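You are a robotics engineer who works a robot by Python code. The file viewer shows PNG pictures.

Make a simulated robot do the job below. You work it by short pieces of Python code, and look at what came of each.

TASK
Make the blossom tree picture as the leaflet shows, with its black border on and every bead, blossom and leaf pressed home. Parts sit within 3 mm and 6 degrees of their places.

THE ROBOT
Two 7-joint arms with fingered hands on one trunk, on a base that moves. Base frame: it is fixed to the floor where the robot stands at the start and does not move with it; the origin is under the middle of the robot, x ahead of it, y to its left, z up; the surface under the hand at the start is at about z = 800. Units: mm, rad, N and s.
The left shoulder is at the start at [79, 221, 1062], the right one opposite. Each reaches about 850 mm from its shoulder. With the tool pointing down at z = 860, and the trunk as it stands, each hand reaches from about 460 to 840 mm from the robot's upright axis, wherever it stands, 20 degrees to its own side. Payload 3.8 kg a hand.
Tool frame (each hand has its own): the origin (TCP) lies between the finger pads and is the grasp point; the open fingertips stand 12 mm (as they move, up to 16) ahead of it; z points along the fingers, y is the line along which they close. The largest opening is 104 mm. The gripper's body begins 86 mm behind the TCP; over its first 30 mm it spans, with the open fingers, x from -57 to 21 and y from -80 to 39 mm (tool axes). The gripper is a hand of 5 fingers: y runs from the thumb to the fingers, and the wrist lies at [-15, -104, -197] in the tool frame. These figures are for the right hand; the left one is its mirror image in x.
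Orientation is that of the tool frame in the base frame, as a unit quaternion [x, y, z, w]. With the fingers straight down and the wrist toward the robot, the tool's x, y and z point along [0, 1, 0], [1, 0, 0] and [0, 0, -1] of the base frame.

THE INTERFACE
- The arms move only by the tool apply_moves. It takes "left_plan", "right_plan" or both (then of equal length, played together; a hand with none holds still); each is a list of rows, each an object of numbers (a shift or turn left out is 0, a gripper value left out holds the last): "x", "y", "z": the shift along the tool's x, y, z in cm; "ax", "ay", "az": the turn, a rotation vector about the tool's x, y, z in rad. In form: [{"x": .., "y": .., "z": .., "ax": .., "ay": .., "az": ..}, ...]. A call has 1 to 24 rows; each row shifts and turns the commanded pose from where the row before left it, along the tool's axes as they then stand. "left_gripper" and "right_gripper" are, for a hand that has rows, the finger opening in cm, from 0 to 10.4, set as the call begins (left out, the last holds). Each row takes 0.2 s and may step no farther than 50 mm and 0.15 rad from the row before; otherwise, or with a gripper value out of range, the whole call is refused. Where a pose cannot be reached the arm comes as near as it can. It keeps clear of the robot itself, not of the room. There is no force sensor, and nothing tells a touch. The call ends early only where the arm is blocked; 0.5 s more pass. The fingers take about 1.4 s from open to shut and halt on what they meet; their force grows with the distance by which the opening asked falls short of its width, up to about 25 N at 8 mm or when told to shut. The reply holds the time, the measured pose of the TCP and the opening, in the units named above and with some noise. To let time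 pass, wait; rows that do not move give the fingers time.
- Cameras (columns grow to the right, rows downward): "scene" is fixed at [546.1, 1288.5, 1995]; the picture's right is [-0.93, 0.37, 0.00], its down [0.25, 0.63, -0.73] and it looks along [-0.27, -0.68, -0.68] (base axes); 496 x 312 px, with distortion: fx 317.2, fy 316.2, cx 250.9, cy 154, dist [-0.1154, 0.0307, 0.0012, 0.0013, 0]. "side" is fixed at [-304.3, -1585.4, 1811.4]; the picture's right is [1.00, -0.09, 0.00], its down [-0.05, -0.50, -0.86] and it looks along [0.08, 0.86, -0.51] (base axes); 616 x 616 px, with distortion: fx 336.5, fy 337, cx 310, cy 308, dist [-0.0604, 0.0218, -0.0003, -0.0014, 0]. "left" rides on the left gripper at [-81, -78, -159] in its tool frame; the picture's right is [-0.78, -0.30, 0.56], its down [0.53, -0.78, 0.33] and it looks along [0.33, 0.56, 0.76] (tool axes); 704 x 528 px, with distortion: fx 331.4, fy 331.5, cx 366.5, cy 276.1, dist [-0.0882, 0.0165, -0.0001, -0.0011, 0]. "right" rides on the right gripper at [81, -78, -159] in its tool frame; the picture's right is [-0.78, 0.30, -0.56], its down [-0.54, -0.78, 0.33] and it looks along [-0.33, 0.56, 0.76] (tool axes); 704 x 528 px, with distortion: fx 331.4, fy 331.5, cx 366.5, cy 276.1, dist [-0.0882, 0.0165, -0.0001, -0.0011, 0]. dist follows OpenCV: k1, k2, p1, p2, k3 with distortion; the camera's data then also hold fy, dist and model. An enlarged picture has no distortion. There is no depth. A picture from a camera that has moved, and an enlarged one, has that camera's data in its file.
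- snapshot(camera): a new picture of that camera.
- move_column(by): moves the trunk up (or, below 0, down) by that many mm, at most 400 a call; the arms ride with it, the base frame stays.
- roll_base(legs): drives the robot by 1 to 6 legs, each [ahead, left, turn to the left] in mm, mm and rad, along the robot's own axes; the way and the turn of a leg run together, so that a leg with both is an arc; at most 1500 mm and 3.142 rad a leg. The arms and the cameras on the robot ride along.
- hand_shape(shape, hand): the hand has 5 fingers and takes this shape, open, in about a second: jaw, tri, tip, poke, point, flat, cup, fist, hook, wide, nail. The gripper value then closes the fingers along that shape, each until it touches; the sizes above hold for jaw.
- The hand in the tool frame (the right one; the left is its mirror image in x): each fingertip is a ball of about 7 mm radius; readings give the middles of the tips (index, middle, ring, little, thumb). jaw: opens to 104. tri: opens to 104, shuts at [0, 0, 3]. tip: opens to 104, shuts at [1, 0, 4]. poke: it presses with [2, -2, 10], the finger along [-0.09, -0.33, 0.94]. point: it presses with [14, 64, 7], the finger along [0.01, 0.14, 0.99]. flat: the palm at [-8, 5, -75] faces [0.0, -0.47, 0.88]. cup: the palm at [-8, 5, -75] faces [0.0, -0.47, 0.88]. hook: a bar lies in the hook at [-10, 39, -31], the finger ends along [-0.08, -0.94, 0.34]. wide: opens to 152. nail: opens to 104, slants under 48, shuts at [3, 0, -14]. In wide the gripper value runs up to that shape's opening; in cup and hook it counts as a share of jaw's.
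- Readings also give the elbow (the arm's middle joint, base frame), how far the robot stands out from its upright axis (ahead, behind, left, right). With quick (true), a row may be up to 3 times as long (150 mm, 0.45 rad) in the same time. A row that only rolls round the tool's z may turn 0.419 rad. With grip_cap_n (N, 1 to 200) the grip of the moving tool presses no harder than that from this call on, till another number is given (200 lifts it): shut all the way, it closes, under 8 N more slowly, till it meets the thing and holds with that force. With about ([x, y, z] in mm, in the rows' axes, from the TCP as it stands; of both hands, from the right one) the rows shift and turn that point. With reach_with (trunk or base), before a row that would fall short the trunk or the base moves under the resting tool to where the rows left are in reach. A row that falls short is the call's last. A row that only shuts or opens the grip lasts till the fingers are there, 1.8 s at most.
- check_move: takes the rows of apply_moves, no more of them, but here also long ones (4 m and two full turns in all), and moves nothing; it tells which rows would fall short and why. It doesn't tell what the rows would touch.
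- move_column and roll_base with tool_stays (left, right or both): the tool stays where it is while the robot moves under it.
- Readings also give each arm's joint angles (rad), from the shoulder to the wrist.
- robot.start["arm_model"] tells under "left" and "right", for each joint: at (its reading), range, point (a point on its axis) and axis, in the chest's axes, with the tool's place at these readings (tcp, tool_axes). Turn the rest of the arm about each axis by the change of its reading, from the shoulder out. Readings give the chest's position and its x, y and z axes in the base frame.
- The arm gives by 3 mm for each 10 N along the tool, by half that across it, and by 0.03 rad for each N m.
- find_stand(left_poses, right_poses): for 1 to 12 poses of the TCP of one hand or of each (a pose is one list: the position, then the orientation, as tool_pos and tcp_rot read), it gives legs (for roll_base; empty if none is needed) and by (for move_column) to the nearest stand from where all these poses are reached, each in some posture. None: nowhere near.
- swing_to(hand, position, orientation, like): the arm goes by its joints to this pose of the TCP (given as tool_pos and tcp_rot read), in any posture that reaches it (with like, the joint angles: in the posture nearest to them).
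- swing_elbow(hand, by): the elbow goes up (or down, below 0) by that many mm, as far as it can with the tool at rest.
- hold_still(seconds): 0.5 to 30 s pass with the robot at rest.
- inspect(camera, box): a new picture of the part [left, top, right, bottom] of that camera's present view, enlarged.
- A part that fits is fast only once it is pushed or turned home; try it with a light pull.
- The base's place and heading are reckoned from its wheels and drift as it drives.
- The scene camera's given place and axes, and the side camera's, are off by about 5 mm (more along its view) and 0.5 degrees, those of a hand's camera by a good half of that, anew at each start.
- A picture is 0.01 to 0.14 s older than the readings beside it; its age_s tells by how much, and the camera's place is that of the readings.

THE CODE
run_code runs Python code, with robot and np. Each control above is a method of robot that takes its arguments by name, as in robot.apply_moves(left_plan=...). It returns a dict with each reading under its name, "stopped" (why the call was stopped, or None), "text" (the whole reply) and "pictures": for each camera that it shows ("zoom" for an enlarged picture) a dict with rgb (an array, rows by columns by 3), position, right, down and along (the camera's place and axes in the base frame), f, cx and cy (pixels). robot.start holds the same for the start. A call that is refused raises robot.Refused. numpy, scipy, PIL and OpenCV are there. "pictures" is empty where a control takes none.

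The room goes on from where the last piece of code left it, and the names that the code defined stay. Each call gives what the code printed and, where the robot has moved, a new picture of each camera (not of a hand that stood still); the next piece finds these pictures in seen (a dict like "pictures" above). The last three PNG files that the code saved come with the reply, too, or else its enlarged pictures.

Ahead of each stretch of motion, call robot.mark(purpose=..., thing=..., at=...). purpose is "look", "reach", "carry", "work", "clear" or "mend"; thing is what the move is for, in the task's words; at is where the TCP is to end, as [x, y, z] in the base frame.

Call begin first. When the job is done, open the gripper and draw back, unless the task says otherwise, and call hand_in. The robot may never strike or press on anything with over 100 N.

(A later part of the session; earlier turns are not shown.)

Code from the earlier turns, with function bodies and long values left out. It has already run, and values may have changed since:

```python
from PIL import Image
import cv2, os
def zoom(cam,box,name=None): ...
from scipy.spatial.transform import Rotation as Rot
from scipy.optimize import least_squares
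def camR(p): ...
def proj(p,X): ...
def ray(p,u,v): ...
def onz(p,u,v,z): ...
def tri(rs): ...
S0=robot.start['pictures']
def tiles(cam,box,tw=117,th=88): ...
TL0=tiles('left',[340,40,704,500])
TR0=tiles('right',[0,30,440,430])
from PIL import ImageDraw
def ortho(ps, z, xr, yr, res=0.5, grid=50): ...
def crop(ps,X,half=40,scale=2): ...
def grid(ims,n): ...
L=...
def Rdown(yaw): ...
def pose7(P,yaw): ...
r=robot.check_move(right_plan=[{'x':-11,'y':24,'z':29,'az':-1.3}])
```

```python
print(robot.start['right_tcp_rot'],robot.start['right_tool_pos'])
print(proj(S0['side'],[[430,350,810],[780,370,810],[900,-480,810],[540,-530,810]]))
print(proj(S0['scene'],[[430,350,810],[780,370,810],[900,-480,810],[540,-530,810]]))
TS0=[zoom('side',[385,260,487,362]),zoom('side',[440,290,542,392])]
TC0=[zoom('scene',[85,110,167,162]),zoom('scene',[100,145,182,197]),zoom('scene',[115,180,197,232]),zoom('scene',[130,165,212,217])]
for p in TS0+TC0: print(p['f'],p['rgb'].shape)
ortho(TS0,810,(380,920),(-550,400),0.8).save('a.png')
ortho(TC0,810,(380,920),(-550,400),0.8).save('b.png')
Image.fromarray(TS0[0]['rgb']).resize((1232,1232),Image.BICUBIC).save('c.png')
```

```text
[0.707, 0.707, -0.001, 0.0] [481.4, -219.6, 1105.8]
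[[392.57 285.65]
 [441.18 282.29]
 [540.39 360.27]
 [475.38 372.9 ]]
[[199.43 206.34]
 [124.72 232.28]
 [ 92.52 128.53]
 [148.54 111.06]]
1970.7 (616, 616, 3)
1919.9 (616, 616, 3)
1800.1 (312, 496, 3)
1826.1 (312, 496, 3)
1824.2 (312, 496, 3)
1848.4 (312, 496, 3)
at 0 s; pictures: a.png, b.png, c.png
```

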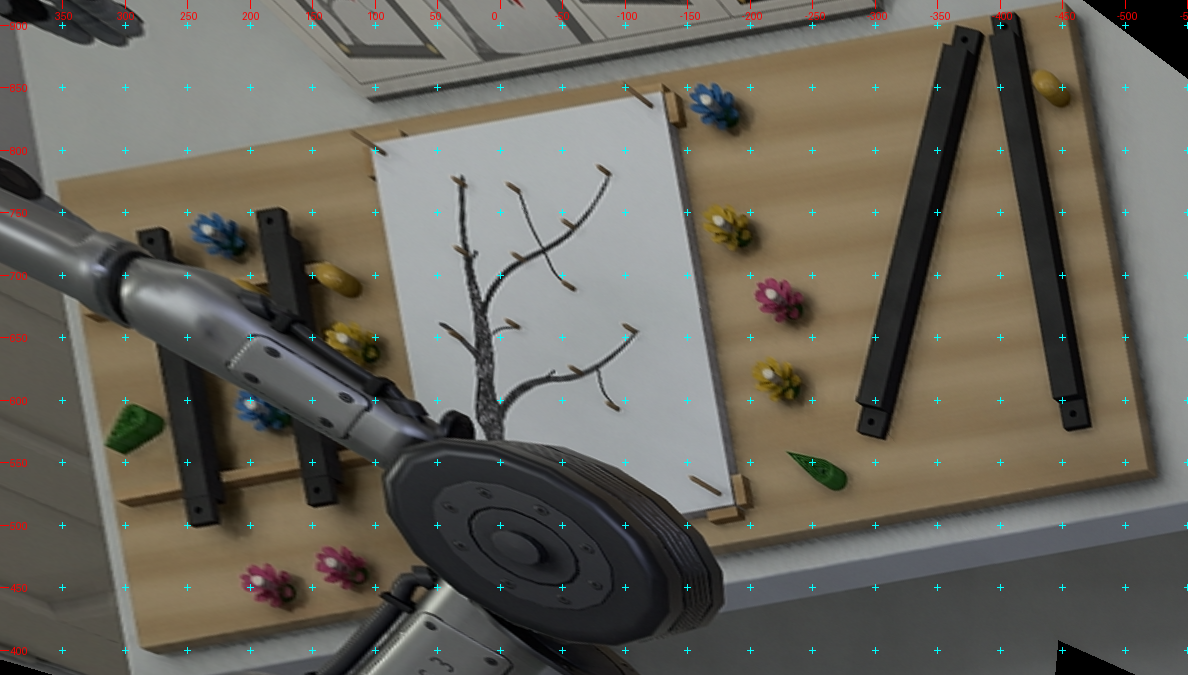

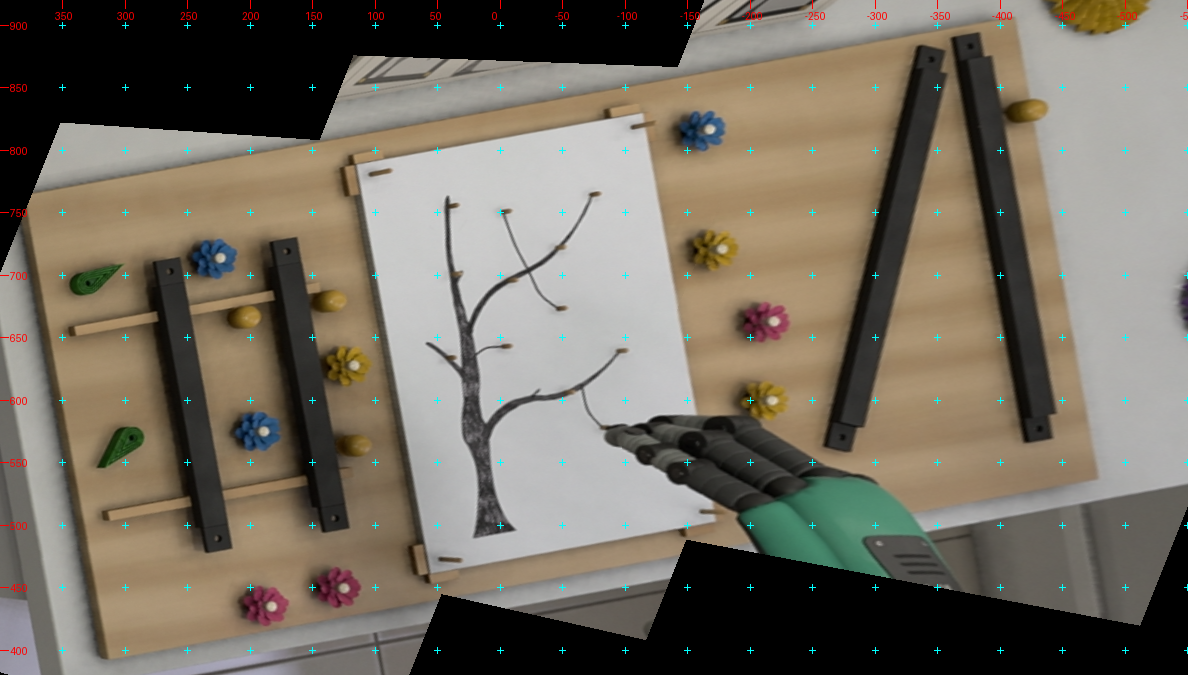

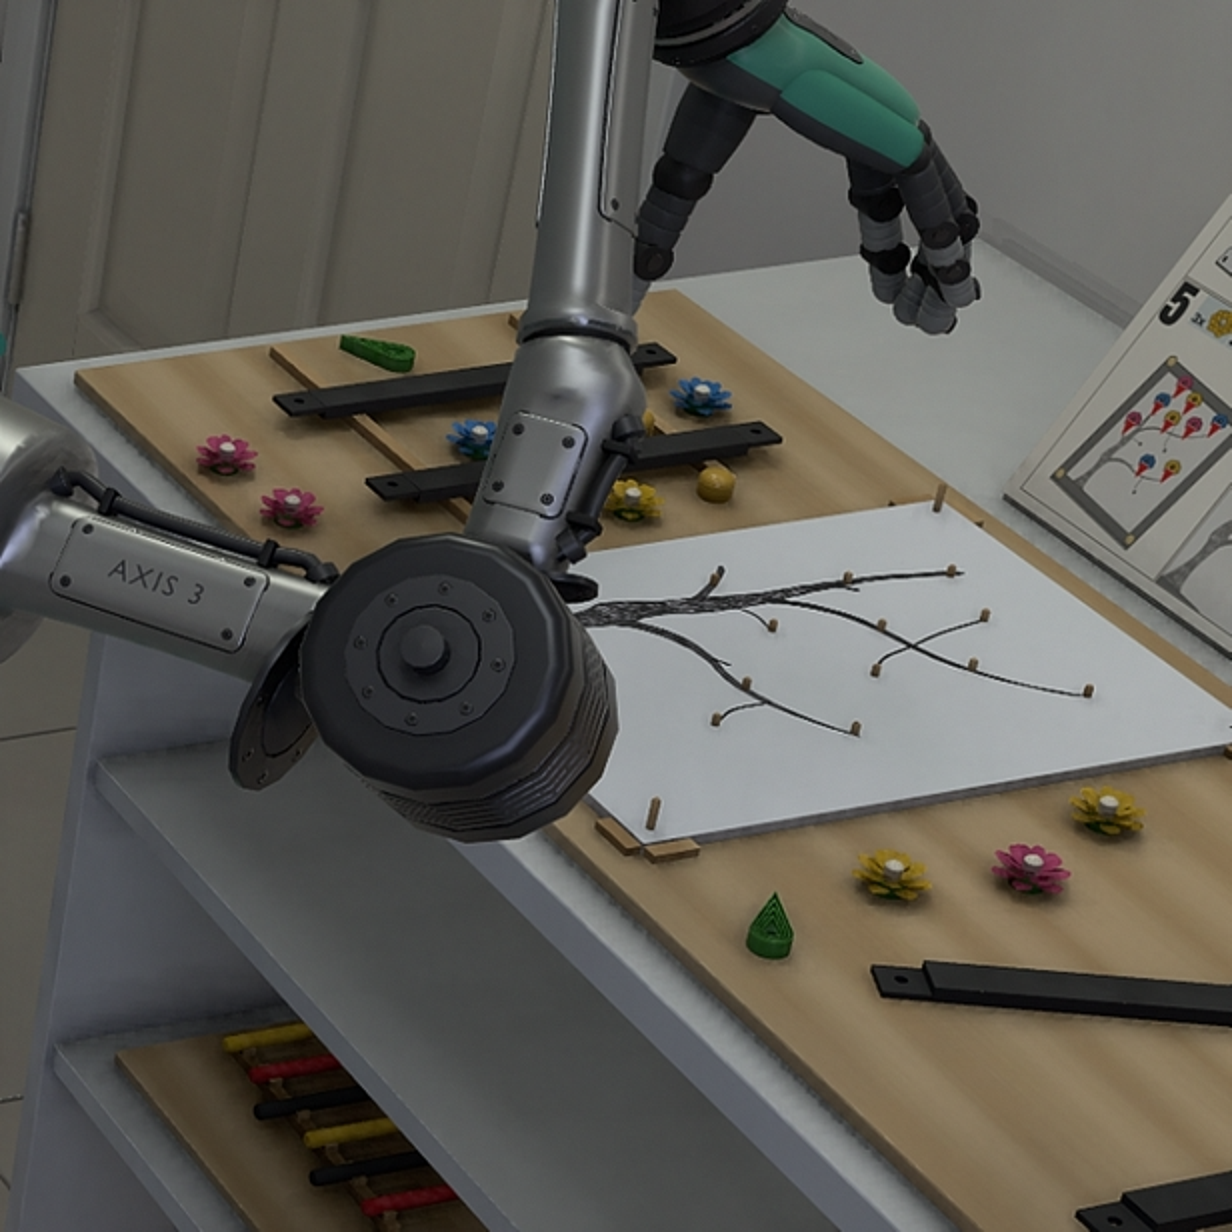

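```python
obsL={'cTL':(581,110),'cTR':(976,42),'cBL':(679,668),'tkL':(739,619),'tkR':(798,608),'bL1':(380,231),'yL':(565,379),'bL2':(439,469),'pL1':(548,685),'pL2':(448,709),'S1f':(469,219),'S1n':(534,588),'S2f':(307,246),'S2n':(371,615),'oTL':(143,156),'pinTL':(602,103),'pinTR':(973,40),'pinBL':(698,645)}
obsR={'cTL':(85,106),'cTR':(470,41),'cBL':(185,654),'cBR':(567,585),'tkL':(242,606),'tkR':(300,596),'yL':(65,372),'bR':(546,56),'yR1':(563,216),'pR':(633,313),'yR2':(631,419),'L1n':(741,474),'pinTL':(92,101),'pinTR':(456,38),'pinBL':(190,631),'pinBR':(551,565)}
obsS={'cTL':(371,143),'cTR':(664,91),'cBR':(735,506),'bL1':(209,229),'bR':(706,100),'yR1':(719,221),'pR':(769,294),'yR2':(767,375),'pL1':(330,562),'pL2':(258,581),'yL':(340,338),'L1n':(871,422),'L1f':(964,39),'L2n':(1073,413),'S1f':(270,220),'S1n':(317,490),'S2f':(151,240),'S2n':(198,510),'oTL':(58,181),'oBL':(137,647),'oBR':(1147,470),'oTR':(1068,2),'pinTL':(354,133),'pinBR':(692,478)}
obsC={'cTL':(356,165),'cTR':(642,113),'cBL':(430,571),'tkL':(473,537),'tkR':(515,530),'bL1':(220,258),'yL':(354,365),'bL2':(264,431),'pL1':(343,588),'pL2':(271,606),'bR':(709,129),'yR1':(722,249),'pR':(773,321),'yR2':(772,400),'S1f':(287,251),'S1n':(335,519),'S2f':(170,271),'S2n':(218,538),'L1n':(842,437),'L1f':(931,59),'L2n':(1039,429),'L2f':(970,46),'oBR':(1098,478),'oTR':(1015,20),'oBL':(107,657),'pinTL':(390,172),'pinTR':(654,123),'pinBL':(460,560)}
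def o2w(c,r,x1,y1,res,z): return np.array([x1-r*res,y1-c*res,z])
OB={'left':{k:o2w(*v,860,450,.6,812) for k,v in obsL.items()},'right':{k:o2w(*v,860,150,.6,812) for k,v in obsR.items()},'side':{k:o2w(*v,920,400,.8,810) for k,v in obsS.items()},'scene':{k:o2w(*v,920,400,.8,810) for k,v in obsC.items()}}
cams=['left','right','side','scene']
names=sorted({k for c in cams for k in OB[c] if sum(k in OB[d] for d in cams)>=2})
def nrm(pos,R,X):
    c=(np.asarray(X,float)-pos)@R.T; return c[...,:2]/c[...,2:]
def upd(pos,R,d): return pos+d[:3], R@Rot.from_rotvec(d[3:6]*1e-3).as_matrix().T
C0={c:(np.array(S0[c]['position']),camR(S0[c])) for c in cams}
sig={'left':(2,3),'right':(2,3),'side':(5,6),'scene':(5,6)}
def res(v):
    out=[];P=dict(zip(names,v[24:].reshape(-1,3)))
    for i,c in enumerate(cams):
        d=v[6*i:6*i+6];pos,R=upd(*C0[c],d)
        out+=list(d[:3]/sig[c][0])+list(d[3:]/sig[c][1])
        for k in OB[c]:
            if k in P: out+=list((nrm(pos,R,P[k])-nrm(*C0[c],OB[c][k]))*(1100 if i<2 else 3000))
    for g in (['cTL','cTR','cBL','cBR','tkL','tkR'],['bL1','bL2','yL','pL1','pL2','bR','yR1','yR2','pR'],['oTL','oBL','oBR','oTR'],['S1f','S1n','S2f','S2n'],['L1f','L1n','L2n'],['pinTL','pinTR','pinBL','pinBR']):
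        z=np.array([P[k][2] for k in g]);out+=list((z-z.mean())*5)
    return np.array(out)
v0=np.r_[np.zeros(24),np.concatenate([np.mean([OB[c][k] for c in cams if k in OB[c]],0) for k in names])]
s=least_squares(res,v0,loss='soft_l1');print(np.sqrt(np.mean(s.fun**2)))
print(s.x[:24].reshape(4,6))
PT=dict(zip(names,s.x[24:].reshape(-1,3)))
for k in names: print(k,PT[k])
C1={c:upd(*C0[c],s.x[6*i:6*i+6]) for i,c in enumerate(cams)}
for a,b in [('cTL','cTR'),('cTL','cBL'),('cBL','cBR'),('cTR','cBR'),('pinTL','pinTR'),('pinTL','pinBL'),('pinBL','pinBR'),('pinTR','pinBR'),('S1f','S1n'),('S2f','S2n'),('L1f','L1n')]: print(a,b,np.linalg.norm(PT[a]-PT[b]))
```

```text
0.7076833999276008
[[ 2.89 -1.85 -3.8  -1.48 -1.26  3.64]
 [-3.98  1.57  8.27 -2.7   3.72 -0.73]
 [-0.76  0.09 -4.93  2.39 -0.31  4.18]
 [ 1.73  0.67  2.76 -7.6  -1.16 -1.07]]
L1f [ 877.33 -370.02  813.48]
L1n [ 572.24 -296.81  813.45]
L2n [ 579.14 -458.46  813.47]
S1f [720.78 164.81 824.43]
S1n [507.54 126.51 824.43]
S2f [704.78 258.57 824.41]
S2n [491.72 220.62 824.41]
bL1 [715.29 216.77 822.61]
bL2 [576.92 181.98 822.66]
bR [ 817.96 -177.28  822.64]
cBL [462.65  41.02 815.39]
cBR [ 504.23 -190.53  815.39]
cTL [791.74 100.16 815.5 ]
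cTR [ 833.27 -132.87  815.41]
oBL [394.91 297.09 808.89]
oBR [ 538.42 -512.62  808.88]
oTL [768.17 362.61 808.89]
oTR [ 911.79 -447.68  808.85]
pL1 [451.71 118.32 822.67]
pL2 [437.49 176.29 822.63]
pR [ 664.6  -228.8   822.71]
pinBL [474.35  32.45 830.27]
pinBR [ 512.72 -179.27  830.35]
pinTL [782.96  88.43 830.41]
pinTR [ 820.99 -123.58  830.26]
tkL [491.48   6.09 815.5 ]
tkR [497.81 -28.74 815.43]
yL [629.4  109.14 822.66]
yR1 [ 722.48 -187.58  822.64]
yR2 [ 601.35 -227.57  822.73]
cTL cTR 236.70795641197225
cTL cBL 334.3651170510584
cBL cBR 235.25229599832235
cTR cBR 334.05060930407717
pinTL pinTR 215.39141295843385
pinTL pinBL 313.64980074283733
pinBL pinBR 215.1741752229336
pinTR pinBR 313.2638244239613
S1f S1n 216.6490909294512
S2f S2n 216.4138585853438
L1f L1n 313.7458436316937
at 0 s; pictures: none, as the robot has not moved
```

```python
lib=r'''
import numpy as np, cv2
from PIL import Image, ImageDraw
from scipy.spatial.transform import Rotation as Rot
from scipy.optimize import least_squares
from scipy.spatial import ConvexHull
from scipy.ndimage import map_coordinates, gaussian_filter1d
class View:
    def __init__(s,cam,pos,R,tiles=None):
        s.cam=cam; s.pos=np.array(pos,float); s.R=np.array(R,float); s.tiles=list(tiles or [])
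    def n(s,X):
        c=(np.asarray(X,float)-s.pos)@s.R.T; return c[...,:2]/np.maximum(c[...,2:],1e-3)
    def depth(s,X): return (np.asarray(X,float)-s.pos)@s.R[2]
    def ray(s,xy):
        d=s.R.T@np.array([xy[0],xy[1],1.]); return s.pos,d/np.linalg.norm(d)
    def onz(s,xy,z):
        o,d=s.ray(xy); return o+d*(z-o[2])/d[2]
    def moved(s,d):
        return View(s.cam,s.pos+d[:3],s.R@Rot.from_rotvec(np.asarray(d[3:6])*1e-3).as_matrix().T,s.tiles)
def tpix(p,xy):
    x=xy[...,0];y=xy[...,1]
    if 'dist' in p:
        k1,k2,p1,p2,k3=p['dist']; r2=x*x+y*y
        d=1+k1*r2+k2*r2*r2+k3*r2**3
        x,y=x*d+2*p1*x*y+p2*(r2+2*x*x), y*d+p1*(r2+2*y*y)+2*p2*x*y
    return np.stack([p['f']*x+p['cx'],p.get('fy',p['f'])*y+p['cy']],-1)
def tscore(p,xy,mg=0):
    uv=tpix(p,xy);h,w=p['rgb'].shape[:2]
    m=np.minimum(np.minimum(uv[...,0],w-1-uv[...,0]),np.minimum(uv[...,1],h-1-uv[...,1]))
    return np.where(m>=mg,np.minimum(m,300)+1000*np.round(np.log2(p['f']/330)*2),-1e9),uv
def render(V,xy):
    out=np.zeros(xy.shape[:2]+(3,),np.uint8);best=np.full(xy.shape[:2],-1e8)
    for p in V.tiles:
        sc,uv=tscore(p,xy); s=sc>best
        if s.any():
            uv=uv.astype(np.float32)
            im=cv2.remap(p['rgb'],uv[...,0],uv[...,1],cv2.INTER_CUBIC); out[s]=im[s];best[s]=sc[s]
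    return out
def profiles(V,xy,nn,t):
    # xy (N,2), nn (N,2) already scaled per unit t
    P=xy[:,None,:]+nn[:,None,:]*t[None,:,None]
    best=np.full(len(xy),-1e8);out=np.zeros(P.shape[:2]+(3,));ff=np.zeros(len(xy))
    for p in V.tiles:
        sc=np.minimum(tscore(p,P[:,0],1)[0],tscore(p,P[:,-1],1)[0]); s=sc>best
        if s.any():
            uv=tpix(p,P[s]).astype(np.float32)
            if 'fl' not in p: p['fl']=p['rgb'].astype(np.float32)
            out[s]=cv2.remap(p['fl'],uv[...,0],uv[...,1],cv2.INTER_CUBIC);best[s]=sc[s];ff[s]=p['f']
    return out,ff
def lum(c): return c.mean(-1)
def find_edges(V,X,nn,rng,feat,thr=12,check=None):
    """X 3D pts, nn unit outward 2D normals; feat rises going outward. returns found xy, weight"""
    xy=V.n(X); dep=V.depth(X); step=0.04 if rng<3 else 0.08
    far=np.median(dep)>1000
    ext=1.6 if far else 0.8
    t=np.arange(-rng-ext,rng+ext+1e-6,step)
    pr,ff=profiles(V,xy,nn/dep[:,None],t)
    f=feat(pr); out=xy.copy(); w=np.zeros(len(xy))
    for i in range(len(xy)):
        if ff[i]==0: continue
        px=dep[i]/ff[i]
        sg=max(0.9*px,0.12)/step
        g=gaussian_filter1d(f[i],sg,order=1,mode='nearest')*sg*2.5
        gw=np.where(np.abs(t)<=rng,g*(1-0.3*(t/rng)**2),-1e9)
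        j=int(np.argmax(gw))
        while 0<j<len(t)-1 and (g[j+1]>g[j] or g[j-1]>g[j]): j+=1 if g[j+1]>g[j] else -1
        if j<=0 or j>=len(t)-1 or g[j]<thr or abs(t[j])>rng: continue
        if check is not None:
            k=int(max(2.0*px,0.5)/step)
            if not check(pr[i,max(j-k,0)],pr[i,min(j+k,len(t)-1)]): continue
        dj=0.5*(g[j-1]-g[j+1])/(g[j-1]-2*g[j]+g[j+1]-1e-9)
        out[i]=xy[i]+nn[i]/dep[i]*(t[j]+dj*step); w[i]=dep[i]/max(px*0.4,0.05)
    return out,w
def revolve(prof,n=32):
    a=np.arange(n)*2*np.pi/n
    return np.concatenate([np.c_[r*np.cos(a),r*np.sin(a),np.full(n,z)] for r,z in prof])
def hull_samples(V,P,N=28):
    q=V.n(P);h=ConvexHull(q).vertices;a=h;b=np.roll(h,-1)
    L=np.linalg.norm(q[b]-q[a],axis=1);c=np.r_[0,np.cumsum(L)]
    s=(np.arange(N)+.5)/N*c[-1];k=np.searchsorted(c,s)-1
    w=(s-c[k])/L[k];d=(q[b[k]]-q[a[k]])/L[k][:,None]
    return a[k],b[k],w[:,None],np.c_[d[:,1],-d[:,0]]
def seg_samples(V,P,i,j,N,inside,lo=0.,hi=1.):
    w=(lo+(hi-lo)*(np.arange(N)+.5)/N)[:,None]
    X=P[i]*(1-w)+P[j]*w; e=(P[j]-P[i]);e=e/np.linalg.norm(e)
    d=V.n(X+e*.1)-V.n(X-e*.1);d/=np.linalg.norm(d,axis=1)[:,None]+1e-12;nn=np.c_[d[:,1],-d[:,0]]
    sgn=np.sign(np.sum((V.n(X-np.asarray(inside)*.1)-V.n(X))*nn,1))
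    return np.full(N,i),np.full(N,j),w,nn*sgn[:,None]
def ring_samples(V,P,idx,N=None):
    idx=np.array(idx);a=idx;b=np.roll(idx,-1);q=V.n(P)
    d=q[b]-q[a];d/=np.linalg.norm(d,axis=1)[:,None];nn=np.c_[d[:,1],-d[:,0]]
    nn*=np.sign(np.sum(((q[a]+q[b])/2-q[idx].mean(0))*nn,1))[:,None]
    return a,b,np.full((len(a),1),.5),nn
def cat(ss): return tuple(np.concatenate([s[k] for s in ss]) for k in range(4))
def measure(V,P,smp,rng,feat,thr=12,check=None):
    a,b,w,nn=smp;X=P[a]*(1-w)+P[b]*w
    ok=V.depth(X)>30
    if not ok.any(): return (a[ok],b[ok],w[ok],nn[ok],np.zeros((0,2)),np.zeros(0))
    a,b,w,nn,X=a[ok],b[ok],w[ok],nn[ok],X[ok]
    xy,wt=find_edges(V,X,nn,rng,feat,thr,check);s=wt>0
    return (a[s],b[s],w[s],nn[s],xy[s],wt[s])
def eres(V,P,m):
    a,b,w,nn,xy,wt=m
    return np.sum((V.n(P[a]*(1-w)+P[b]*w)-xy)*nn,1)*wt
def Rz(a): 
    c,s=np.cos(a),np.sin(a);return np.array([[c,-s,0],[s,c,0],[0,0,1.]])
def look(V,X,half=15,px=300,lines=(),pts=(),label=None,gain=1.):
    """picture of the view about point X, +-half mm, with overlays"""
    c=V.n(X);s=half/V.depth(X);g=np.linspace(-s,s,px)
    im=render(V,np.stack(np.meshgrid(c[0]+g,c[1]+g),-1))
    if gain!=1: im=(255*(im/255.)**(1/gain)).astype(np.uint8)
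    im=np.ascontiguousarray(im)
    f=lambda xy:((xy-c+s)/(2*s)*(px-1)*16).astype(np.int32)
    for L,col in lines: cv2.polylines(im,[f(V.n(L))],False,col,1,cv2.LINE_AA,4)
    for xy,col in pts:
        for q in f(np.asarray(xy)): cv2.circle(im,(int(q[0]),int(q[1])),20,col,-1,cv2.LINE_AA,4)
    if label: cv2.putText(im,label,(3,14),0,.45,(255,0,0),1,cv2.LINE_AA)
    return im
def outline(V,P):
    h=ConvexHull(V.n(P)).vertices;return P[np.r_[h,h[0]]]
def top(V,z,xr,yr,res=.5,gr=50):
    xs=np.arange(xr[1],xr[0],-res); ys=np.arange(yr[1],yr[0],-res)
    Xg,Yg=np.meshgrid(xs,ys,indexing='ij')
    im=Image.fromarray(render(V,V.n(np.stack([Xg,Yg,np.full_like(Xg,z)],-1))))
    if gr:
        d=ImageDraw.Draw(im)
        for x in np.arange(np.ceil(xr[0]/gr)*gr,xr[1],gr):
            r=(xr[1]-x)/res; d.text((2,r-5),str(int(x)),fill=(255,0,0))
            for y in np.arange(np.ceil(yr[0]/gr)*gr,yr[1],gr):
                c=(yr[1]-y)/res; d.line([(c-3,r),(c+3,r)],fill=(0,255,255)); d.line([(c,r-3),(c,r+3)],fill=(0,255,255))
        for y in np.arange(np.ceil(yr[0]/gr)*gr,yr[1],gr):
            d.text(((yr[1]-y)/res-8,2),str(int(y)),fill=(255,0,0))
    return im
'''
open('vis.py','w').write(lib);exec(lib)
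V0={'left':View('left',*C1['left'],TL0),'right':View('right',*C1['right'],TR0),'side':View('side',*C1['side'],TS0),'scene':View('scene',*C1['scene'],TC0)}
a=np.array(top(V0['left'],818,(450,850),(-200,110),.5));b=np.array(top(V0['right'],818,(450,850),(-200,110),.5))
Image.fromarray(np.hstack([a,b])).save('a.png')
```

```text
at 0 s; pictures: a.png
```

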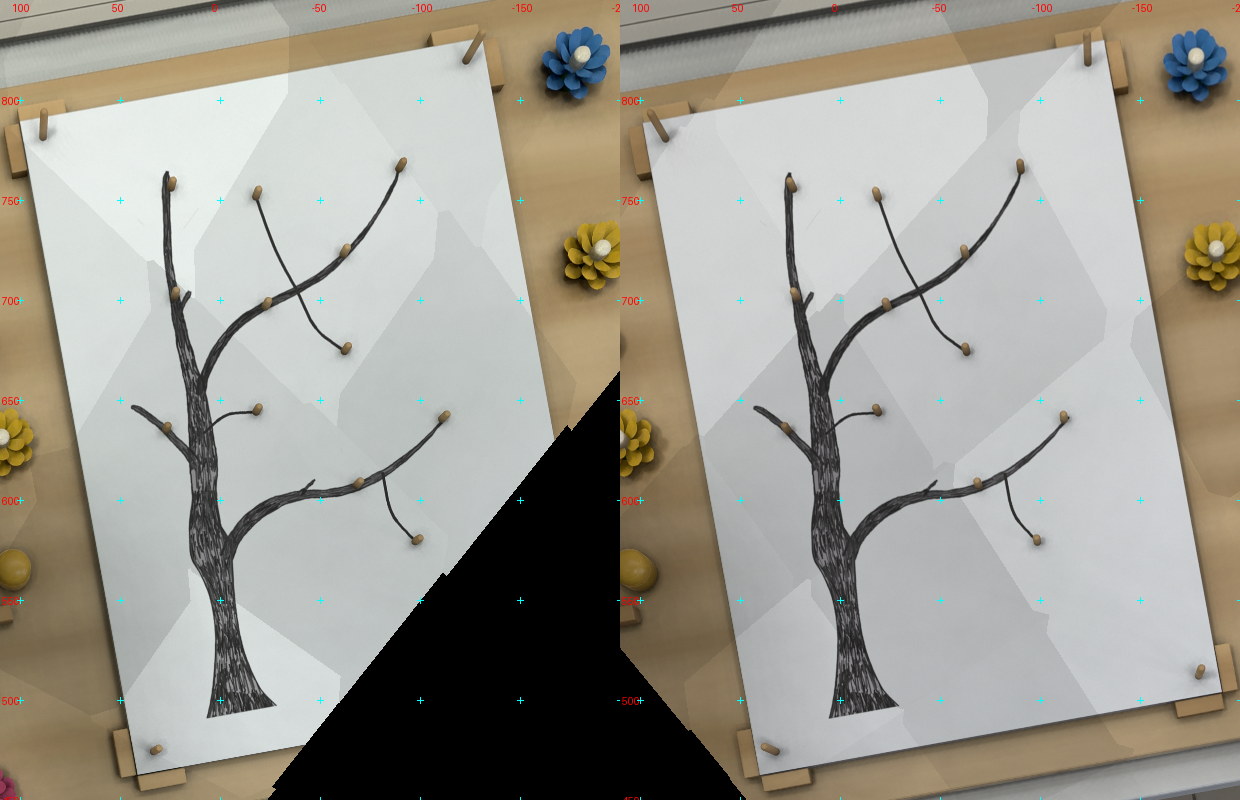

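```python
PEG={'g1':(758,24.5),'g2':(703,22.5),'g3':(636,26.5),'g4':(753.5,-18.5),'g5':(698,-23),'g6':(724.5,-62.5),'g7':(767.5,-90.5),'g8':(608.5,-69.5),'g9':(642,-112),'l1':(645.5,-19),'l2':(676,-63),'l3':(580.5,-98.5)}
pegn=list(PEG); pinn=['TL','TR','BR','BL']; sg4=np.array([[1,1],[1,-1],[-1,-1],[-1,1.]])
def pegshape(r,h,c,ch): return revolve([(r,0),(r,h-ch),(r-c,h)])
def cardmodel(v):
    cx,cy,cz,yaw,hl,hw,a,b,r,h,c,ch,r2,h2,c2,ch2=v[:16]
    R=Rz(yaw*1e-3);O=np.array([cx,cy,cz]);M={}
    M['card']=np.c_[sg4*[hl,hw],np.zeros(4)]@R.T+O
    for k,s_ in zip(pinn,sg4): M[k]=pegshape(r,h,c,ch)+R@np.r_[s_*[a,b],0]+O
    for i,k in enumerate(pegn): M[k]=pegshape(r2,h2,c2,ch2)+np.r_[v[16+2*i:18+2*i],cz]
    return M
def chk_peg(i,o): return i[0]>i[2]*1.2 and i[0]>25 and abs(o[0]-o[2])<0.14*o[0] and lum(o)>lum(i)*1.15
def chk_card(i,o): return abs(i[0]-i[2])<0.14*i[0] and lum(i)>100
blue=lambda c:c[...,2]
def meas_card(V,M,rng,keys=None):
    ms={}
    for k in (keys or M):
        P=M[k]
        if k=='card':
            ss=[]
            for i in range(4):
                j=(i+1)%4;ins=P.mean(0)-(P[i]+P[j])/2;ins/=np.linalg.norm(ins)
                if V.cam in('side','scene') and np.dot(V.pos-P[i],ins)<0: continue
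                ss.append(seg_samples(V,P,i,j,30,ins,.08,.92))
            ms[k]=measure(V,P,cat(ss),rng,lambda c:-blue(c),20,chk_card)
        elif V.depth(P).min()>40: ms[k]=measure(V,P,hull_samples(V,P,28),rng,blue,14,chk_peg)
    return ms
cen=np.mean([PT[k] for k in ['cTL','cTR','cBL','cBR']],0)
v=np.r_[cen,177,167,118,157,108,2.2,15,.7,1.,2.2,5,.7,1.,np.array(list(PEG.values())).ravel(),np.zeros(24)]
Vb={c:View(c,*C0[c],V0[c].tiles) for c in cams}
v[40:]=s.x[:24]
for rng in (2.,1.,.7,.5):
    M=cardmodel(v);MS={c:meas_card(Vb[c].moved(v[40+6*i:46+6*i]),M,rng*(1.5 if i>1 else 1)) for i,c in enumerate(cams)}
    def res(v):
        M=cardmodel(v);out=[(v[[10,11,14,15]]-[.7,1,.7,1])*2]
        for i,c in enumerate(cams):
            d=v[40+6*i:46+6*i];V=Vb[c].moved(d)
            out+=[d[:3]/sig[c][0]*.5,d[3:]/sig[c][1]*.5]
            for k,m in MS[c].items(): out.append(eres(V,M[k],m))
        return np.concatenate(out)
    s2=least_squares(res,v,loss='soft_l1');v=s2.x
    print(rng,len(s2.fun),np.median(np.abs(s2.fun)),v[:16])
print(v[16:40].reshape(-1,2));print(v[40:].reshape(4,6))
M=cardmodel(v);V1={c:Vb[c].moved(v[40+6*i:46+6*i]) for i,c in enumerate(cams)}
for c in cams: print(c,{k:(len(m[0]),round(float(np.median(np.abs(eres(V1[c],M[k],m)))),1)) for k,m in MS[c].items() if len(m[0])})
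ims=[]
for c in cams:
    for k in ['TL','TR','BR','BL','g7','l3']:
        ims.append(look(V1[c],M[k].mean(0),11 if k in pinn else 6,200,[(outline(V1[c],M[k]),(255,0,0))],label=c+k))
grid(ims,6).save('a.png')
```

```text
2.0 1777 0.4009977673359705 [649.91 -45.06 814.14 178.09 167.07 118.12 157.01 108.07   1.92  15.97   0.78   1.28   1.95   5.21   0.25   0.57]
1.0 1784 0.31050701655578905 [649.82 -45.04 814.33 178.34 167.08 118.12 157.01 108.07   1.94  15.91   0.74   1.06   1.96   5.21   0.21   0.53]
0.7 1752 0.29613599554774483 [649.8  -45.06 814.43 178.27 167.06 118.11 157.   108.06   1.94  15.93   0.83   1.07   1.96   5.15   0.18   0.47]
0.5 1721 0.27690909827711235 [649.84 -45.06 814.4  178.3  167.07 118.12 157.   108.07   1.94  15.97   0.89   1.11   1.95   5.14   0.17   0.45]
[[ 759.78   24.78]
 [ 704.96   23.01]
 [ 637.82   27.29]
 [ 755.26  -17.9 ]
 [ 699.92  -22.72]
 [ 726.39  -61.86]
 [ 769.25  -89.87]
 [ 610.22  -68.52]
 [ 643.47 -111.5 ]
 [ 647.04  -18.04]
 [ 677.52  -62.48]
 [ 581.88  -98.11]]
[[ 4.41 -1.55 -4.58 -1.   -1.02  3.76]
 [-3.69  1.89  7.43 -3.13  1.35 -0.93]
 [-2.54 -1.17 -3.21  1.52 -0.59  3.24]
 [ 0.9  -0.47 -0.12 -7.81 -1.72  0.4 ]]
left {'card': (89, 0.2), 'TL': (20, 0.3), 'TR': (18, 0.4), 'BL': (28, 0.3), 'g1': (20, 0.2), 'g2': (8, 0.5), 'g3': (18, 0.3), 'g4': (26, 0.2), 'g5': (15, 0.2), 'g6': (18, 0.5), 'g7': (27, 0.4), 'g8': (15, 0.3), 'g9': (25, 0.1), 'l1': (27, 0.3), 'l2': (26, 0.2), 'l3': (27, 0.2)}
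right {'card': (120, 0.2), 'TL': (18, 0.3), 'TR': (18, 0.2), 'BR': (28, 0.4), 'BL': (28, 0.4), 'g1': (13, 0.4), 'g2': (7, 0.4), 'g3': (17, 0.3), 'g4': (26, 0.3), 'g5': (18, 0.3), 'g6': (20, 0.2), 'g7': (26, 0.3), 'g8': (15, 0.3), 'g9': (23, 0.2), 'l1': (26, 0.2), 'l2': (25, 0.3), 'l3': (26, 0.2)}
side {'card': (49, 0.1), 'TL': (12, 0.3), 'TR': (15, 0.2), 'BR': (28, 0.2), 'g1': (22, 0.5), 'g2': (17, 0.1), 'g3': (19, 0.5), 'g4': (27, 0.3), 'g5': (24, 0.4), 'g6': (24, 0.5), 'g7': (28, 0.2), 'g8': (23, 0.3), 'g9': (28, 0.4), 'l1': (26, 0.4), 'l2': (26, 0.3), 'l3': (25, 0.3)}
scene {'card': (84, 0.2), 'TL': (28, 0.2), 'TR': (14, 0.5), 'BR': (15, 0.3), 'BL': (28, 0.6), 'g1': (21, 0.2), 'g2': (10, 0.5), 'g3': (23, 0.3), 'g4': (28, 0.5), 'g5': (15, 0.5), 'g6': (22, 0.8), 'g7': (28, 0.5), 'g8': (15, 0.6), 'g9': (28, 0.4), 'l1': (28, 0.4), 'l2': (27, 0.4), 'l3': (25, 0.7)}
at 0 s; pictures: a.png
```

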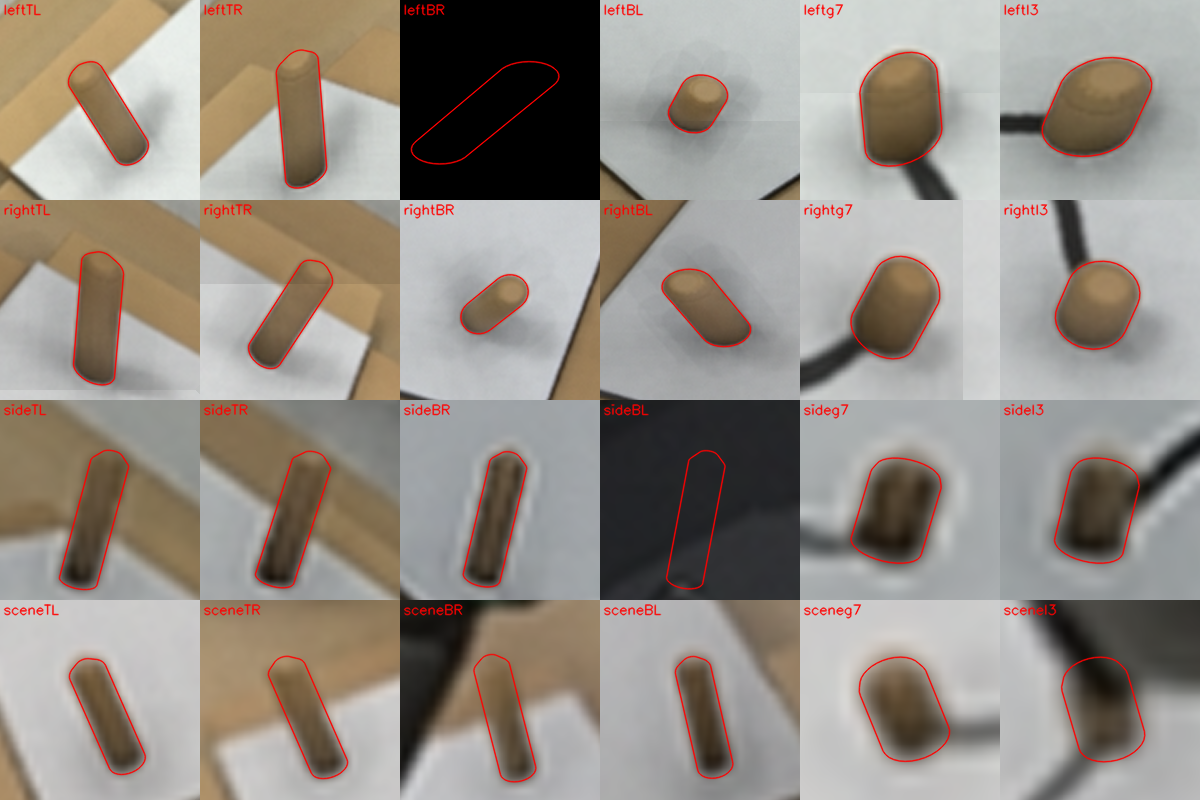

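```python
CV=v[:40].copy(); CM=cardmodel(CV); ZC=CV[2]; YAW=CV[3]*1e-3
PIN={k:CM[k][:32].mean(0) for k in pinn+pegn}
print({k:PIN[k] for k in pinn})
# retriangulate rough points with refined cameras
allk=sorted({k for c in cams for k in OB[c]})
PT={}
for k in allk:
    rs=[V1[c].ray(nrm(*C0[c],OB[c][k])) for c in cams if k in OB[c]]
    if len(rs)>1: PT[k]=tri(rs)[0]
PT['L2f']=V1['scene'].onz(nrm(*C0['scene'],OB['scene']['L2f']),PT['L1n'][2])
for k in PT: print(k,PT[k])
ims=[]
for k in ['L1n','L1f','L2n','L2f','S1n','S1f']:
    for c in ['right' if k[0]=='L' else 'left','side','scene']:
        ims.append(look(V1[c],PT[k],20,300,label=c+k,gain=1.8))
grid(ims[:12],4).save('a.png');grid(ims[12:],3).save('b.png')
```

```text
{'TL': array([785.19,  89.14, 814.4 ]), 'TR': array([ 823.52, -123.57,  814.4 ]), 'BR': array([ 514.5 , -179.25,  814.4 ]), 'BL': array([476.16,  33.45, 814.4 ])}
L1f [ 879.64 -370.25  811.98]
L1n [ 574.09 -296.98  811.9 ]
L2n [ 581.07 -458.36  811.79]
S1f [722.4  165.04 823.22]
S1n [508.97 126.72 823.25]
S2f [706.29 258.82 823.31]
S2n [493.28 220.87 823.31]
bL1 [716.99 216.98 821.15]
bL2 [578.33 182.47 822.04]
bR [ 820.26 -177.33  821.18]
cBL [464.74  41.31 814.19]
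cBR [ 505.83 -190.45  813.28]
cTL [793.46 100.47 814.68]
cTR [ 835.48 -132.58  813.76]
oBL [396.21 296.99 807.94]
oBR [ 540.69 -512.59  807.22]
oTL [770.44 363.64 807.21]
oTR [ 913.98 -447.82  806.77]
pL1 [453.37 118.65 821.65]
pL2 [438.95 176.56 821.33]
pR [ 666.52 -228.74  821.6 ]
pinBL [475.82  32.71 828.99]
pinBR [ 514.15 -179.28  829.45]
pinTL [784.59  88.64 829.57]
pinTR [ 823.27 -123.66  828.55]
tkL [493.18   6.45 814.63]
tkR [499.35 -28.47 814.03]
yL [630.8  109.74 822.02]
yR1 [ 724.53 -187.64  821.17]
yR2 [ 603.01 -227.42  821.72]
L2f [ 890.16 -402.13  811.9 ]
at 0 s; pictures: a.png, b.png
```

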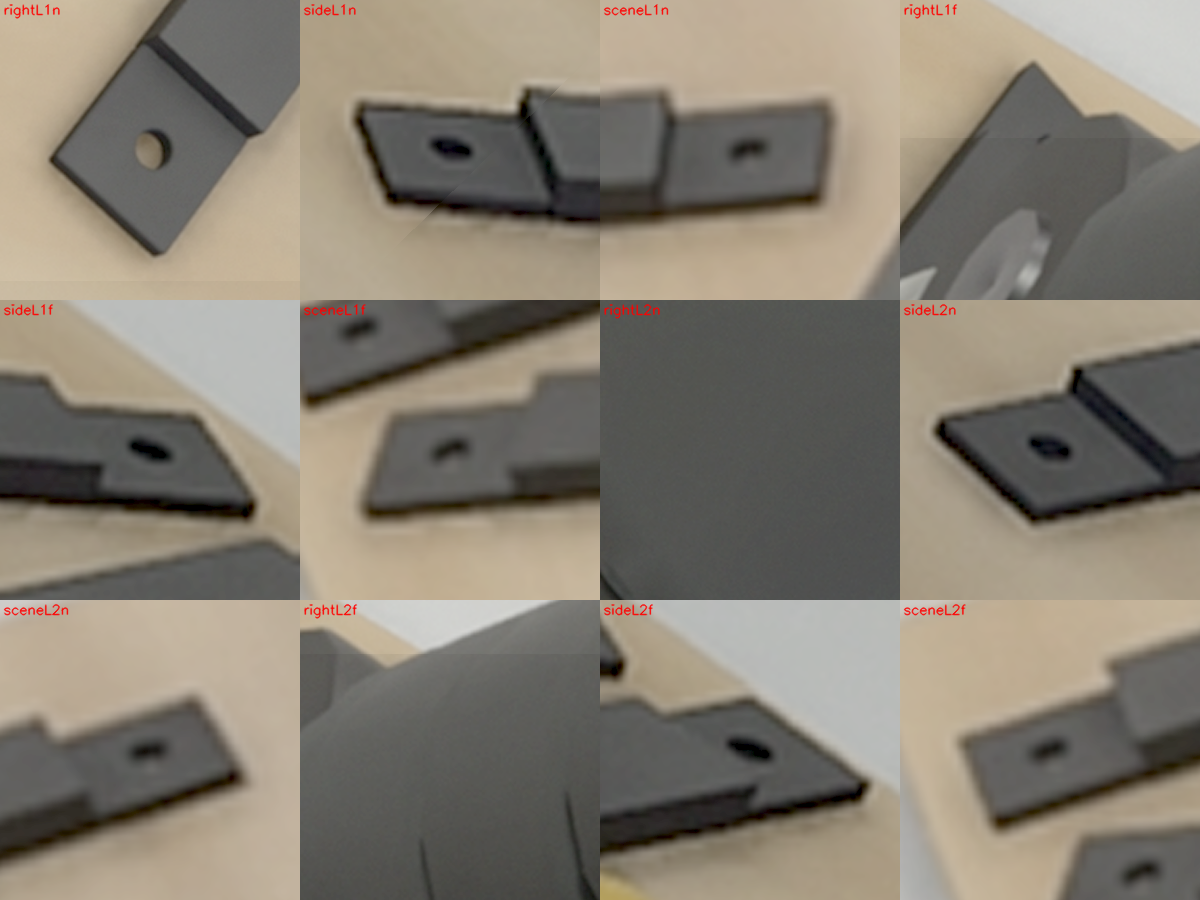

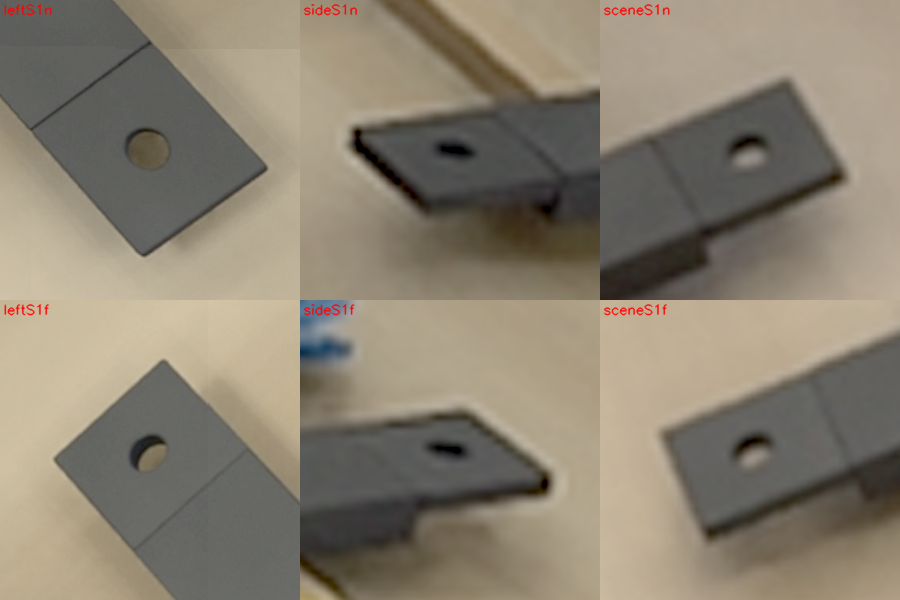

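```python
lib2=r'''
def poseR(q): return Rz(q[3]*1e-3)@Rot.from_rotvec([q[5]*1e-3,q[4]*1e-3,0]).as_matrix()
def strip_pts(kind,q,d):
    # q: x,y,zbottom,yaw,pitch,roll (mrad); d: hw,th,lapth,laplen,rhole,extra length
    hw,th,lt,ll,rh,ex=d; a=157. if kind=='L' else 108.; hl=a+10+ex; b=hl-ll
    z0,z1=(0,lt) if kind=='L' else (th-lt,th)
    P=[]
    for (u0,u1,za,zb) in ((-b,b,0,th),(b,hl,z0,z1),(-hl,-b,z0,z1)):
        for z in (za,zb): P+=[(u1,hw,z),(u1,-hw,z),(u0,-hw,z),(u0,hw,z)]
    P=np.array(P,float)
    P=np.concatenate([P]+[revolve([(rh,z)],24)+[s*a,0,0] for s in (1,-1) for z in (z1,z0)]+[[[s*a,0,z] for s in (1,-1) for z in (z1,z0)]])
    return P@poseR(q).T+q[:3]
def chk_strip(i,o): return lum(i)<85 and i[0]<i[2]*1.35+6 and (lum(o)>115 or (o[0]>o[2]*1.25 and lum(o)>lum(i)*1.2))
def strip_meas(V,P,rng,holes=True):
    ss=[]
    for bx,faces in ((0,(1,3)),(1,(0,1,3)),(2,(1,2,3))):
        o=8*bx;cen=P[o:o+4].mean(0)
        for f in faces:
            i,j=o+f,o+(f+1)%4;ins=cen-(P[i]+P[j])/2;ins/=np.linalg.norm(ins)
            if np.dot(V.pos-P[i],ins)>0: i+=4;j+=4
            if bx==0: ss.append(seg_samples(V,P,i,j,50,ins,.03,.97))
            elif f in (0,2): ss.append(seg_samples(V,P,i,j,12,ins,.1,.9))
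            else:
                outer_first=(bx==1 and f==1) or (bx==2 and f==3)
                ss.append(seg_samples(V,P,i,j,5,ins,*((.08,.6) if outer_first else (.4,.92))))
    m=measure(V,P,cat(ss),rng,lambda c:c[...,0],14,chk_strip)
    if holes:
        hs=[]
        for e in (0,1):
            it=np.arange(24)+24+48*e; ib=it+24
            qt=V.n(P[it]).astype(np.float32)*1000;qb=V.n(P[ib]).astype(np.float32)*1000
            for idx,other in ((it,qb),(ib,qt)):
                a,b,w,nn=ring_samples(V,P,idx);mid=V.n((P[a]+P[b])/2)*1000
                k=np.array([cv2.pointPolygonTest(other,(float(x),float(y)),True)*V.depth(P[idx[0]])/1000>.35 for x,y in mid])
                hs.append((a[k],b[k],w[k],-nn[k]))
        hs=cat(hs)
        if len(hs[0]) and V.cam in('left','right'):
            m2=measure(V,P,hs,min(rng,1.),lambda c:c[...,0],10)
            m=tuple(np.concatenate([x,y]) for x,y in zip(m,m2))
    return m
def strip_lines(P):
    L=[]
    for o in (0,8,16):
        L+=[(P[[o,o+1,o+2,o+3,o]],(0,120,255)),(P[[o+4,o+5,o+6,o+7,o+4]],(255,0,0))]
    for e in (0,1): L+=[(P[24+48*e+np.r_[np.arange(24),0]],(255,0,0)),(P[48+48*e+np.r_[np.arange(24),0]],(0,120,255))]
    return L
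'''
exec(lib2)
SN=['L1','L2','S1','S2']
def q0(k,zb):
    a,b=PT[k+'f'],PT[k+'n'];c=(a+b)/2;return np.r_[c[:2],zb,np.arctan2(a[1]-b[1],a[0]-b[0])*1e3]
v=np.r_[10,7,3.5,20,2.6,0,np.concatenate([q0(k,808.4 if k[0]=='L' else 816.3) for k in SN])]
def sp(v,i): return strip_pts(SN[i][0],np.r_[v[6+4*i:10+4*i],0,0],v[:6])
for rng in (2.,1.,.7,.5):
    MS={(c,i):strip_meas(V1[c],sp(v,i),rng*(1.5 if c in('side','scene') else 1)) for c in cams for i in range(4)}
    def res(v):
        P=[sp(v,i) for i in range(4)]
        return np.concatenate([[(v[3]-20)*5]]+[eres(V1[c],P[i],m) for (c,i),m in MS.items()])
    s2=least_squares(res,v,loss='soft_l1');v=s2.x
    print(rng,len(s2.fun),np.median(np.abs(s2.fun)),v[:6])
print(v[6:].reshape(4,4))
ims=[]
for i,e in [(0,1),(2,1),(2,0),(1,0)]:
    for c in ['right' if i<2 else 'left','side','scene']:
        P=sp(v,i);ims.append(look(V1[c],P[120+2*e],18,300,strip_lines(P),[(MS[c,i][4],(0,255,0))],label=c+SN[i],gain=1.8))
grid(ims,4).save('a.png')
```

```text
2.0 1469 0.4938654511965443 [10.04  7.44  3.01 20.    2.59  0.06]
1.0 1474 0.5170747523379519 [10.04  7.42  2.97 20.    2.6   0.06]
0.7 1472 0.5139703170912666 [10.04  7.42  2.97 20.    2.6   0.06]
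0.5 1465 0.5114589696038507 [10.04  7.41  2.96 20.    2.6   0.06]
[[ 727.25 -334.19  808.56 -235.82]
 [ 736.   -430.3   808.66  178.84]
 [ 615.65  146.19  815.8   178.36]
 [ 599.46  240.25  815.83  179.02]]
at 0 s; pictures: a.png
```

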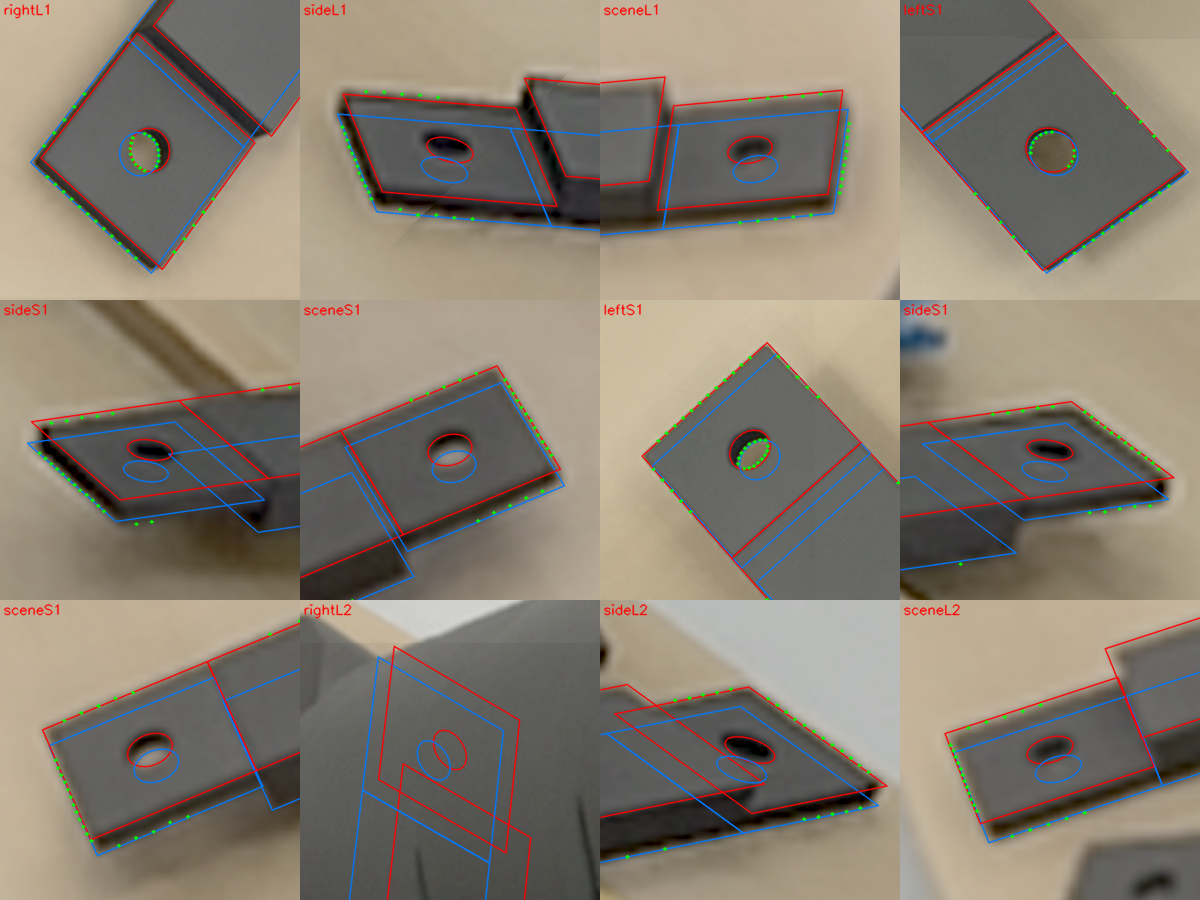

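```python
SD=v[:6].copy(); SQ={k:np.r_[v[6+4*i:10+4*i],0,0] for i,k in enumerate(SN)}; ZB=808.4
a=top(V1['left'],815,(410,780),(70,370),.4,50);a.save('a.png')
ims=[]
for X,c0 in [((724.5,-187.6,816),'right'),((820,-177,816),'right'),((535,-255,813),'right'),((678,123,815),'left'),((630.8,109.7,816),'left'),((845,-440,815),'right')]:
    for c in (c0,'side','scene'): ims.append(look(V1[c],np.array(X,float),24,260,label=c,gain=1.4))
grid(ims[:9],3).save('b.png');grid(ims[9:],3).save('c.png')
```

```text
at 0 s; pictures: a.png, b.png, c.png
```

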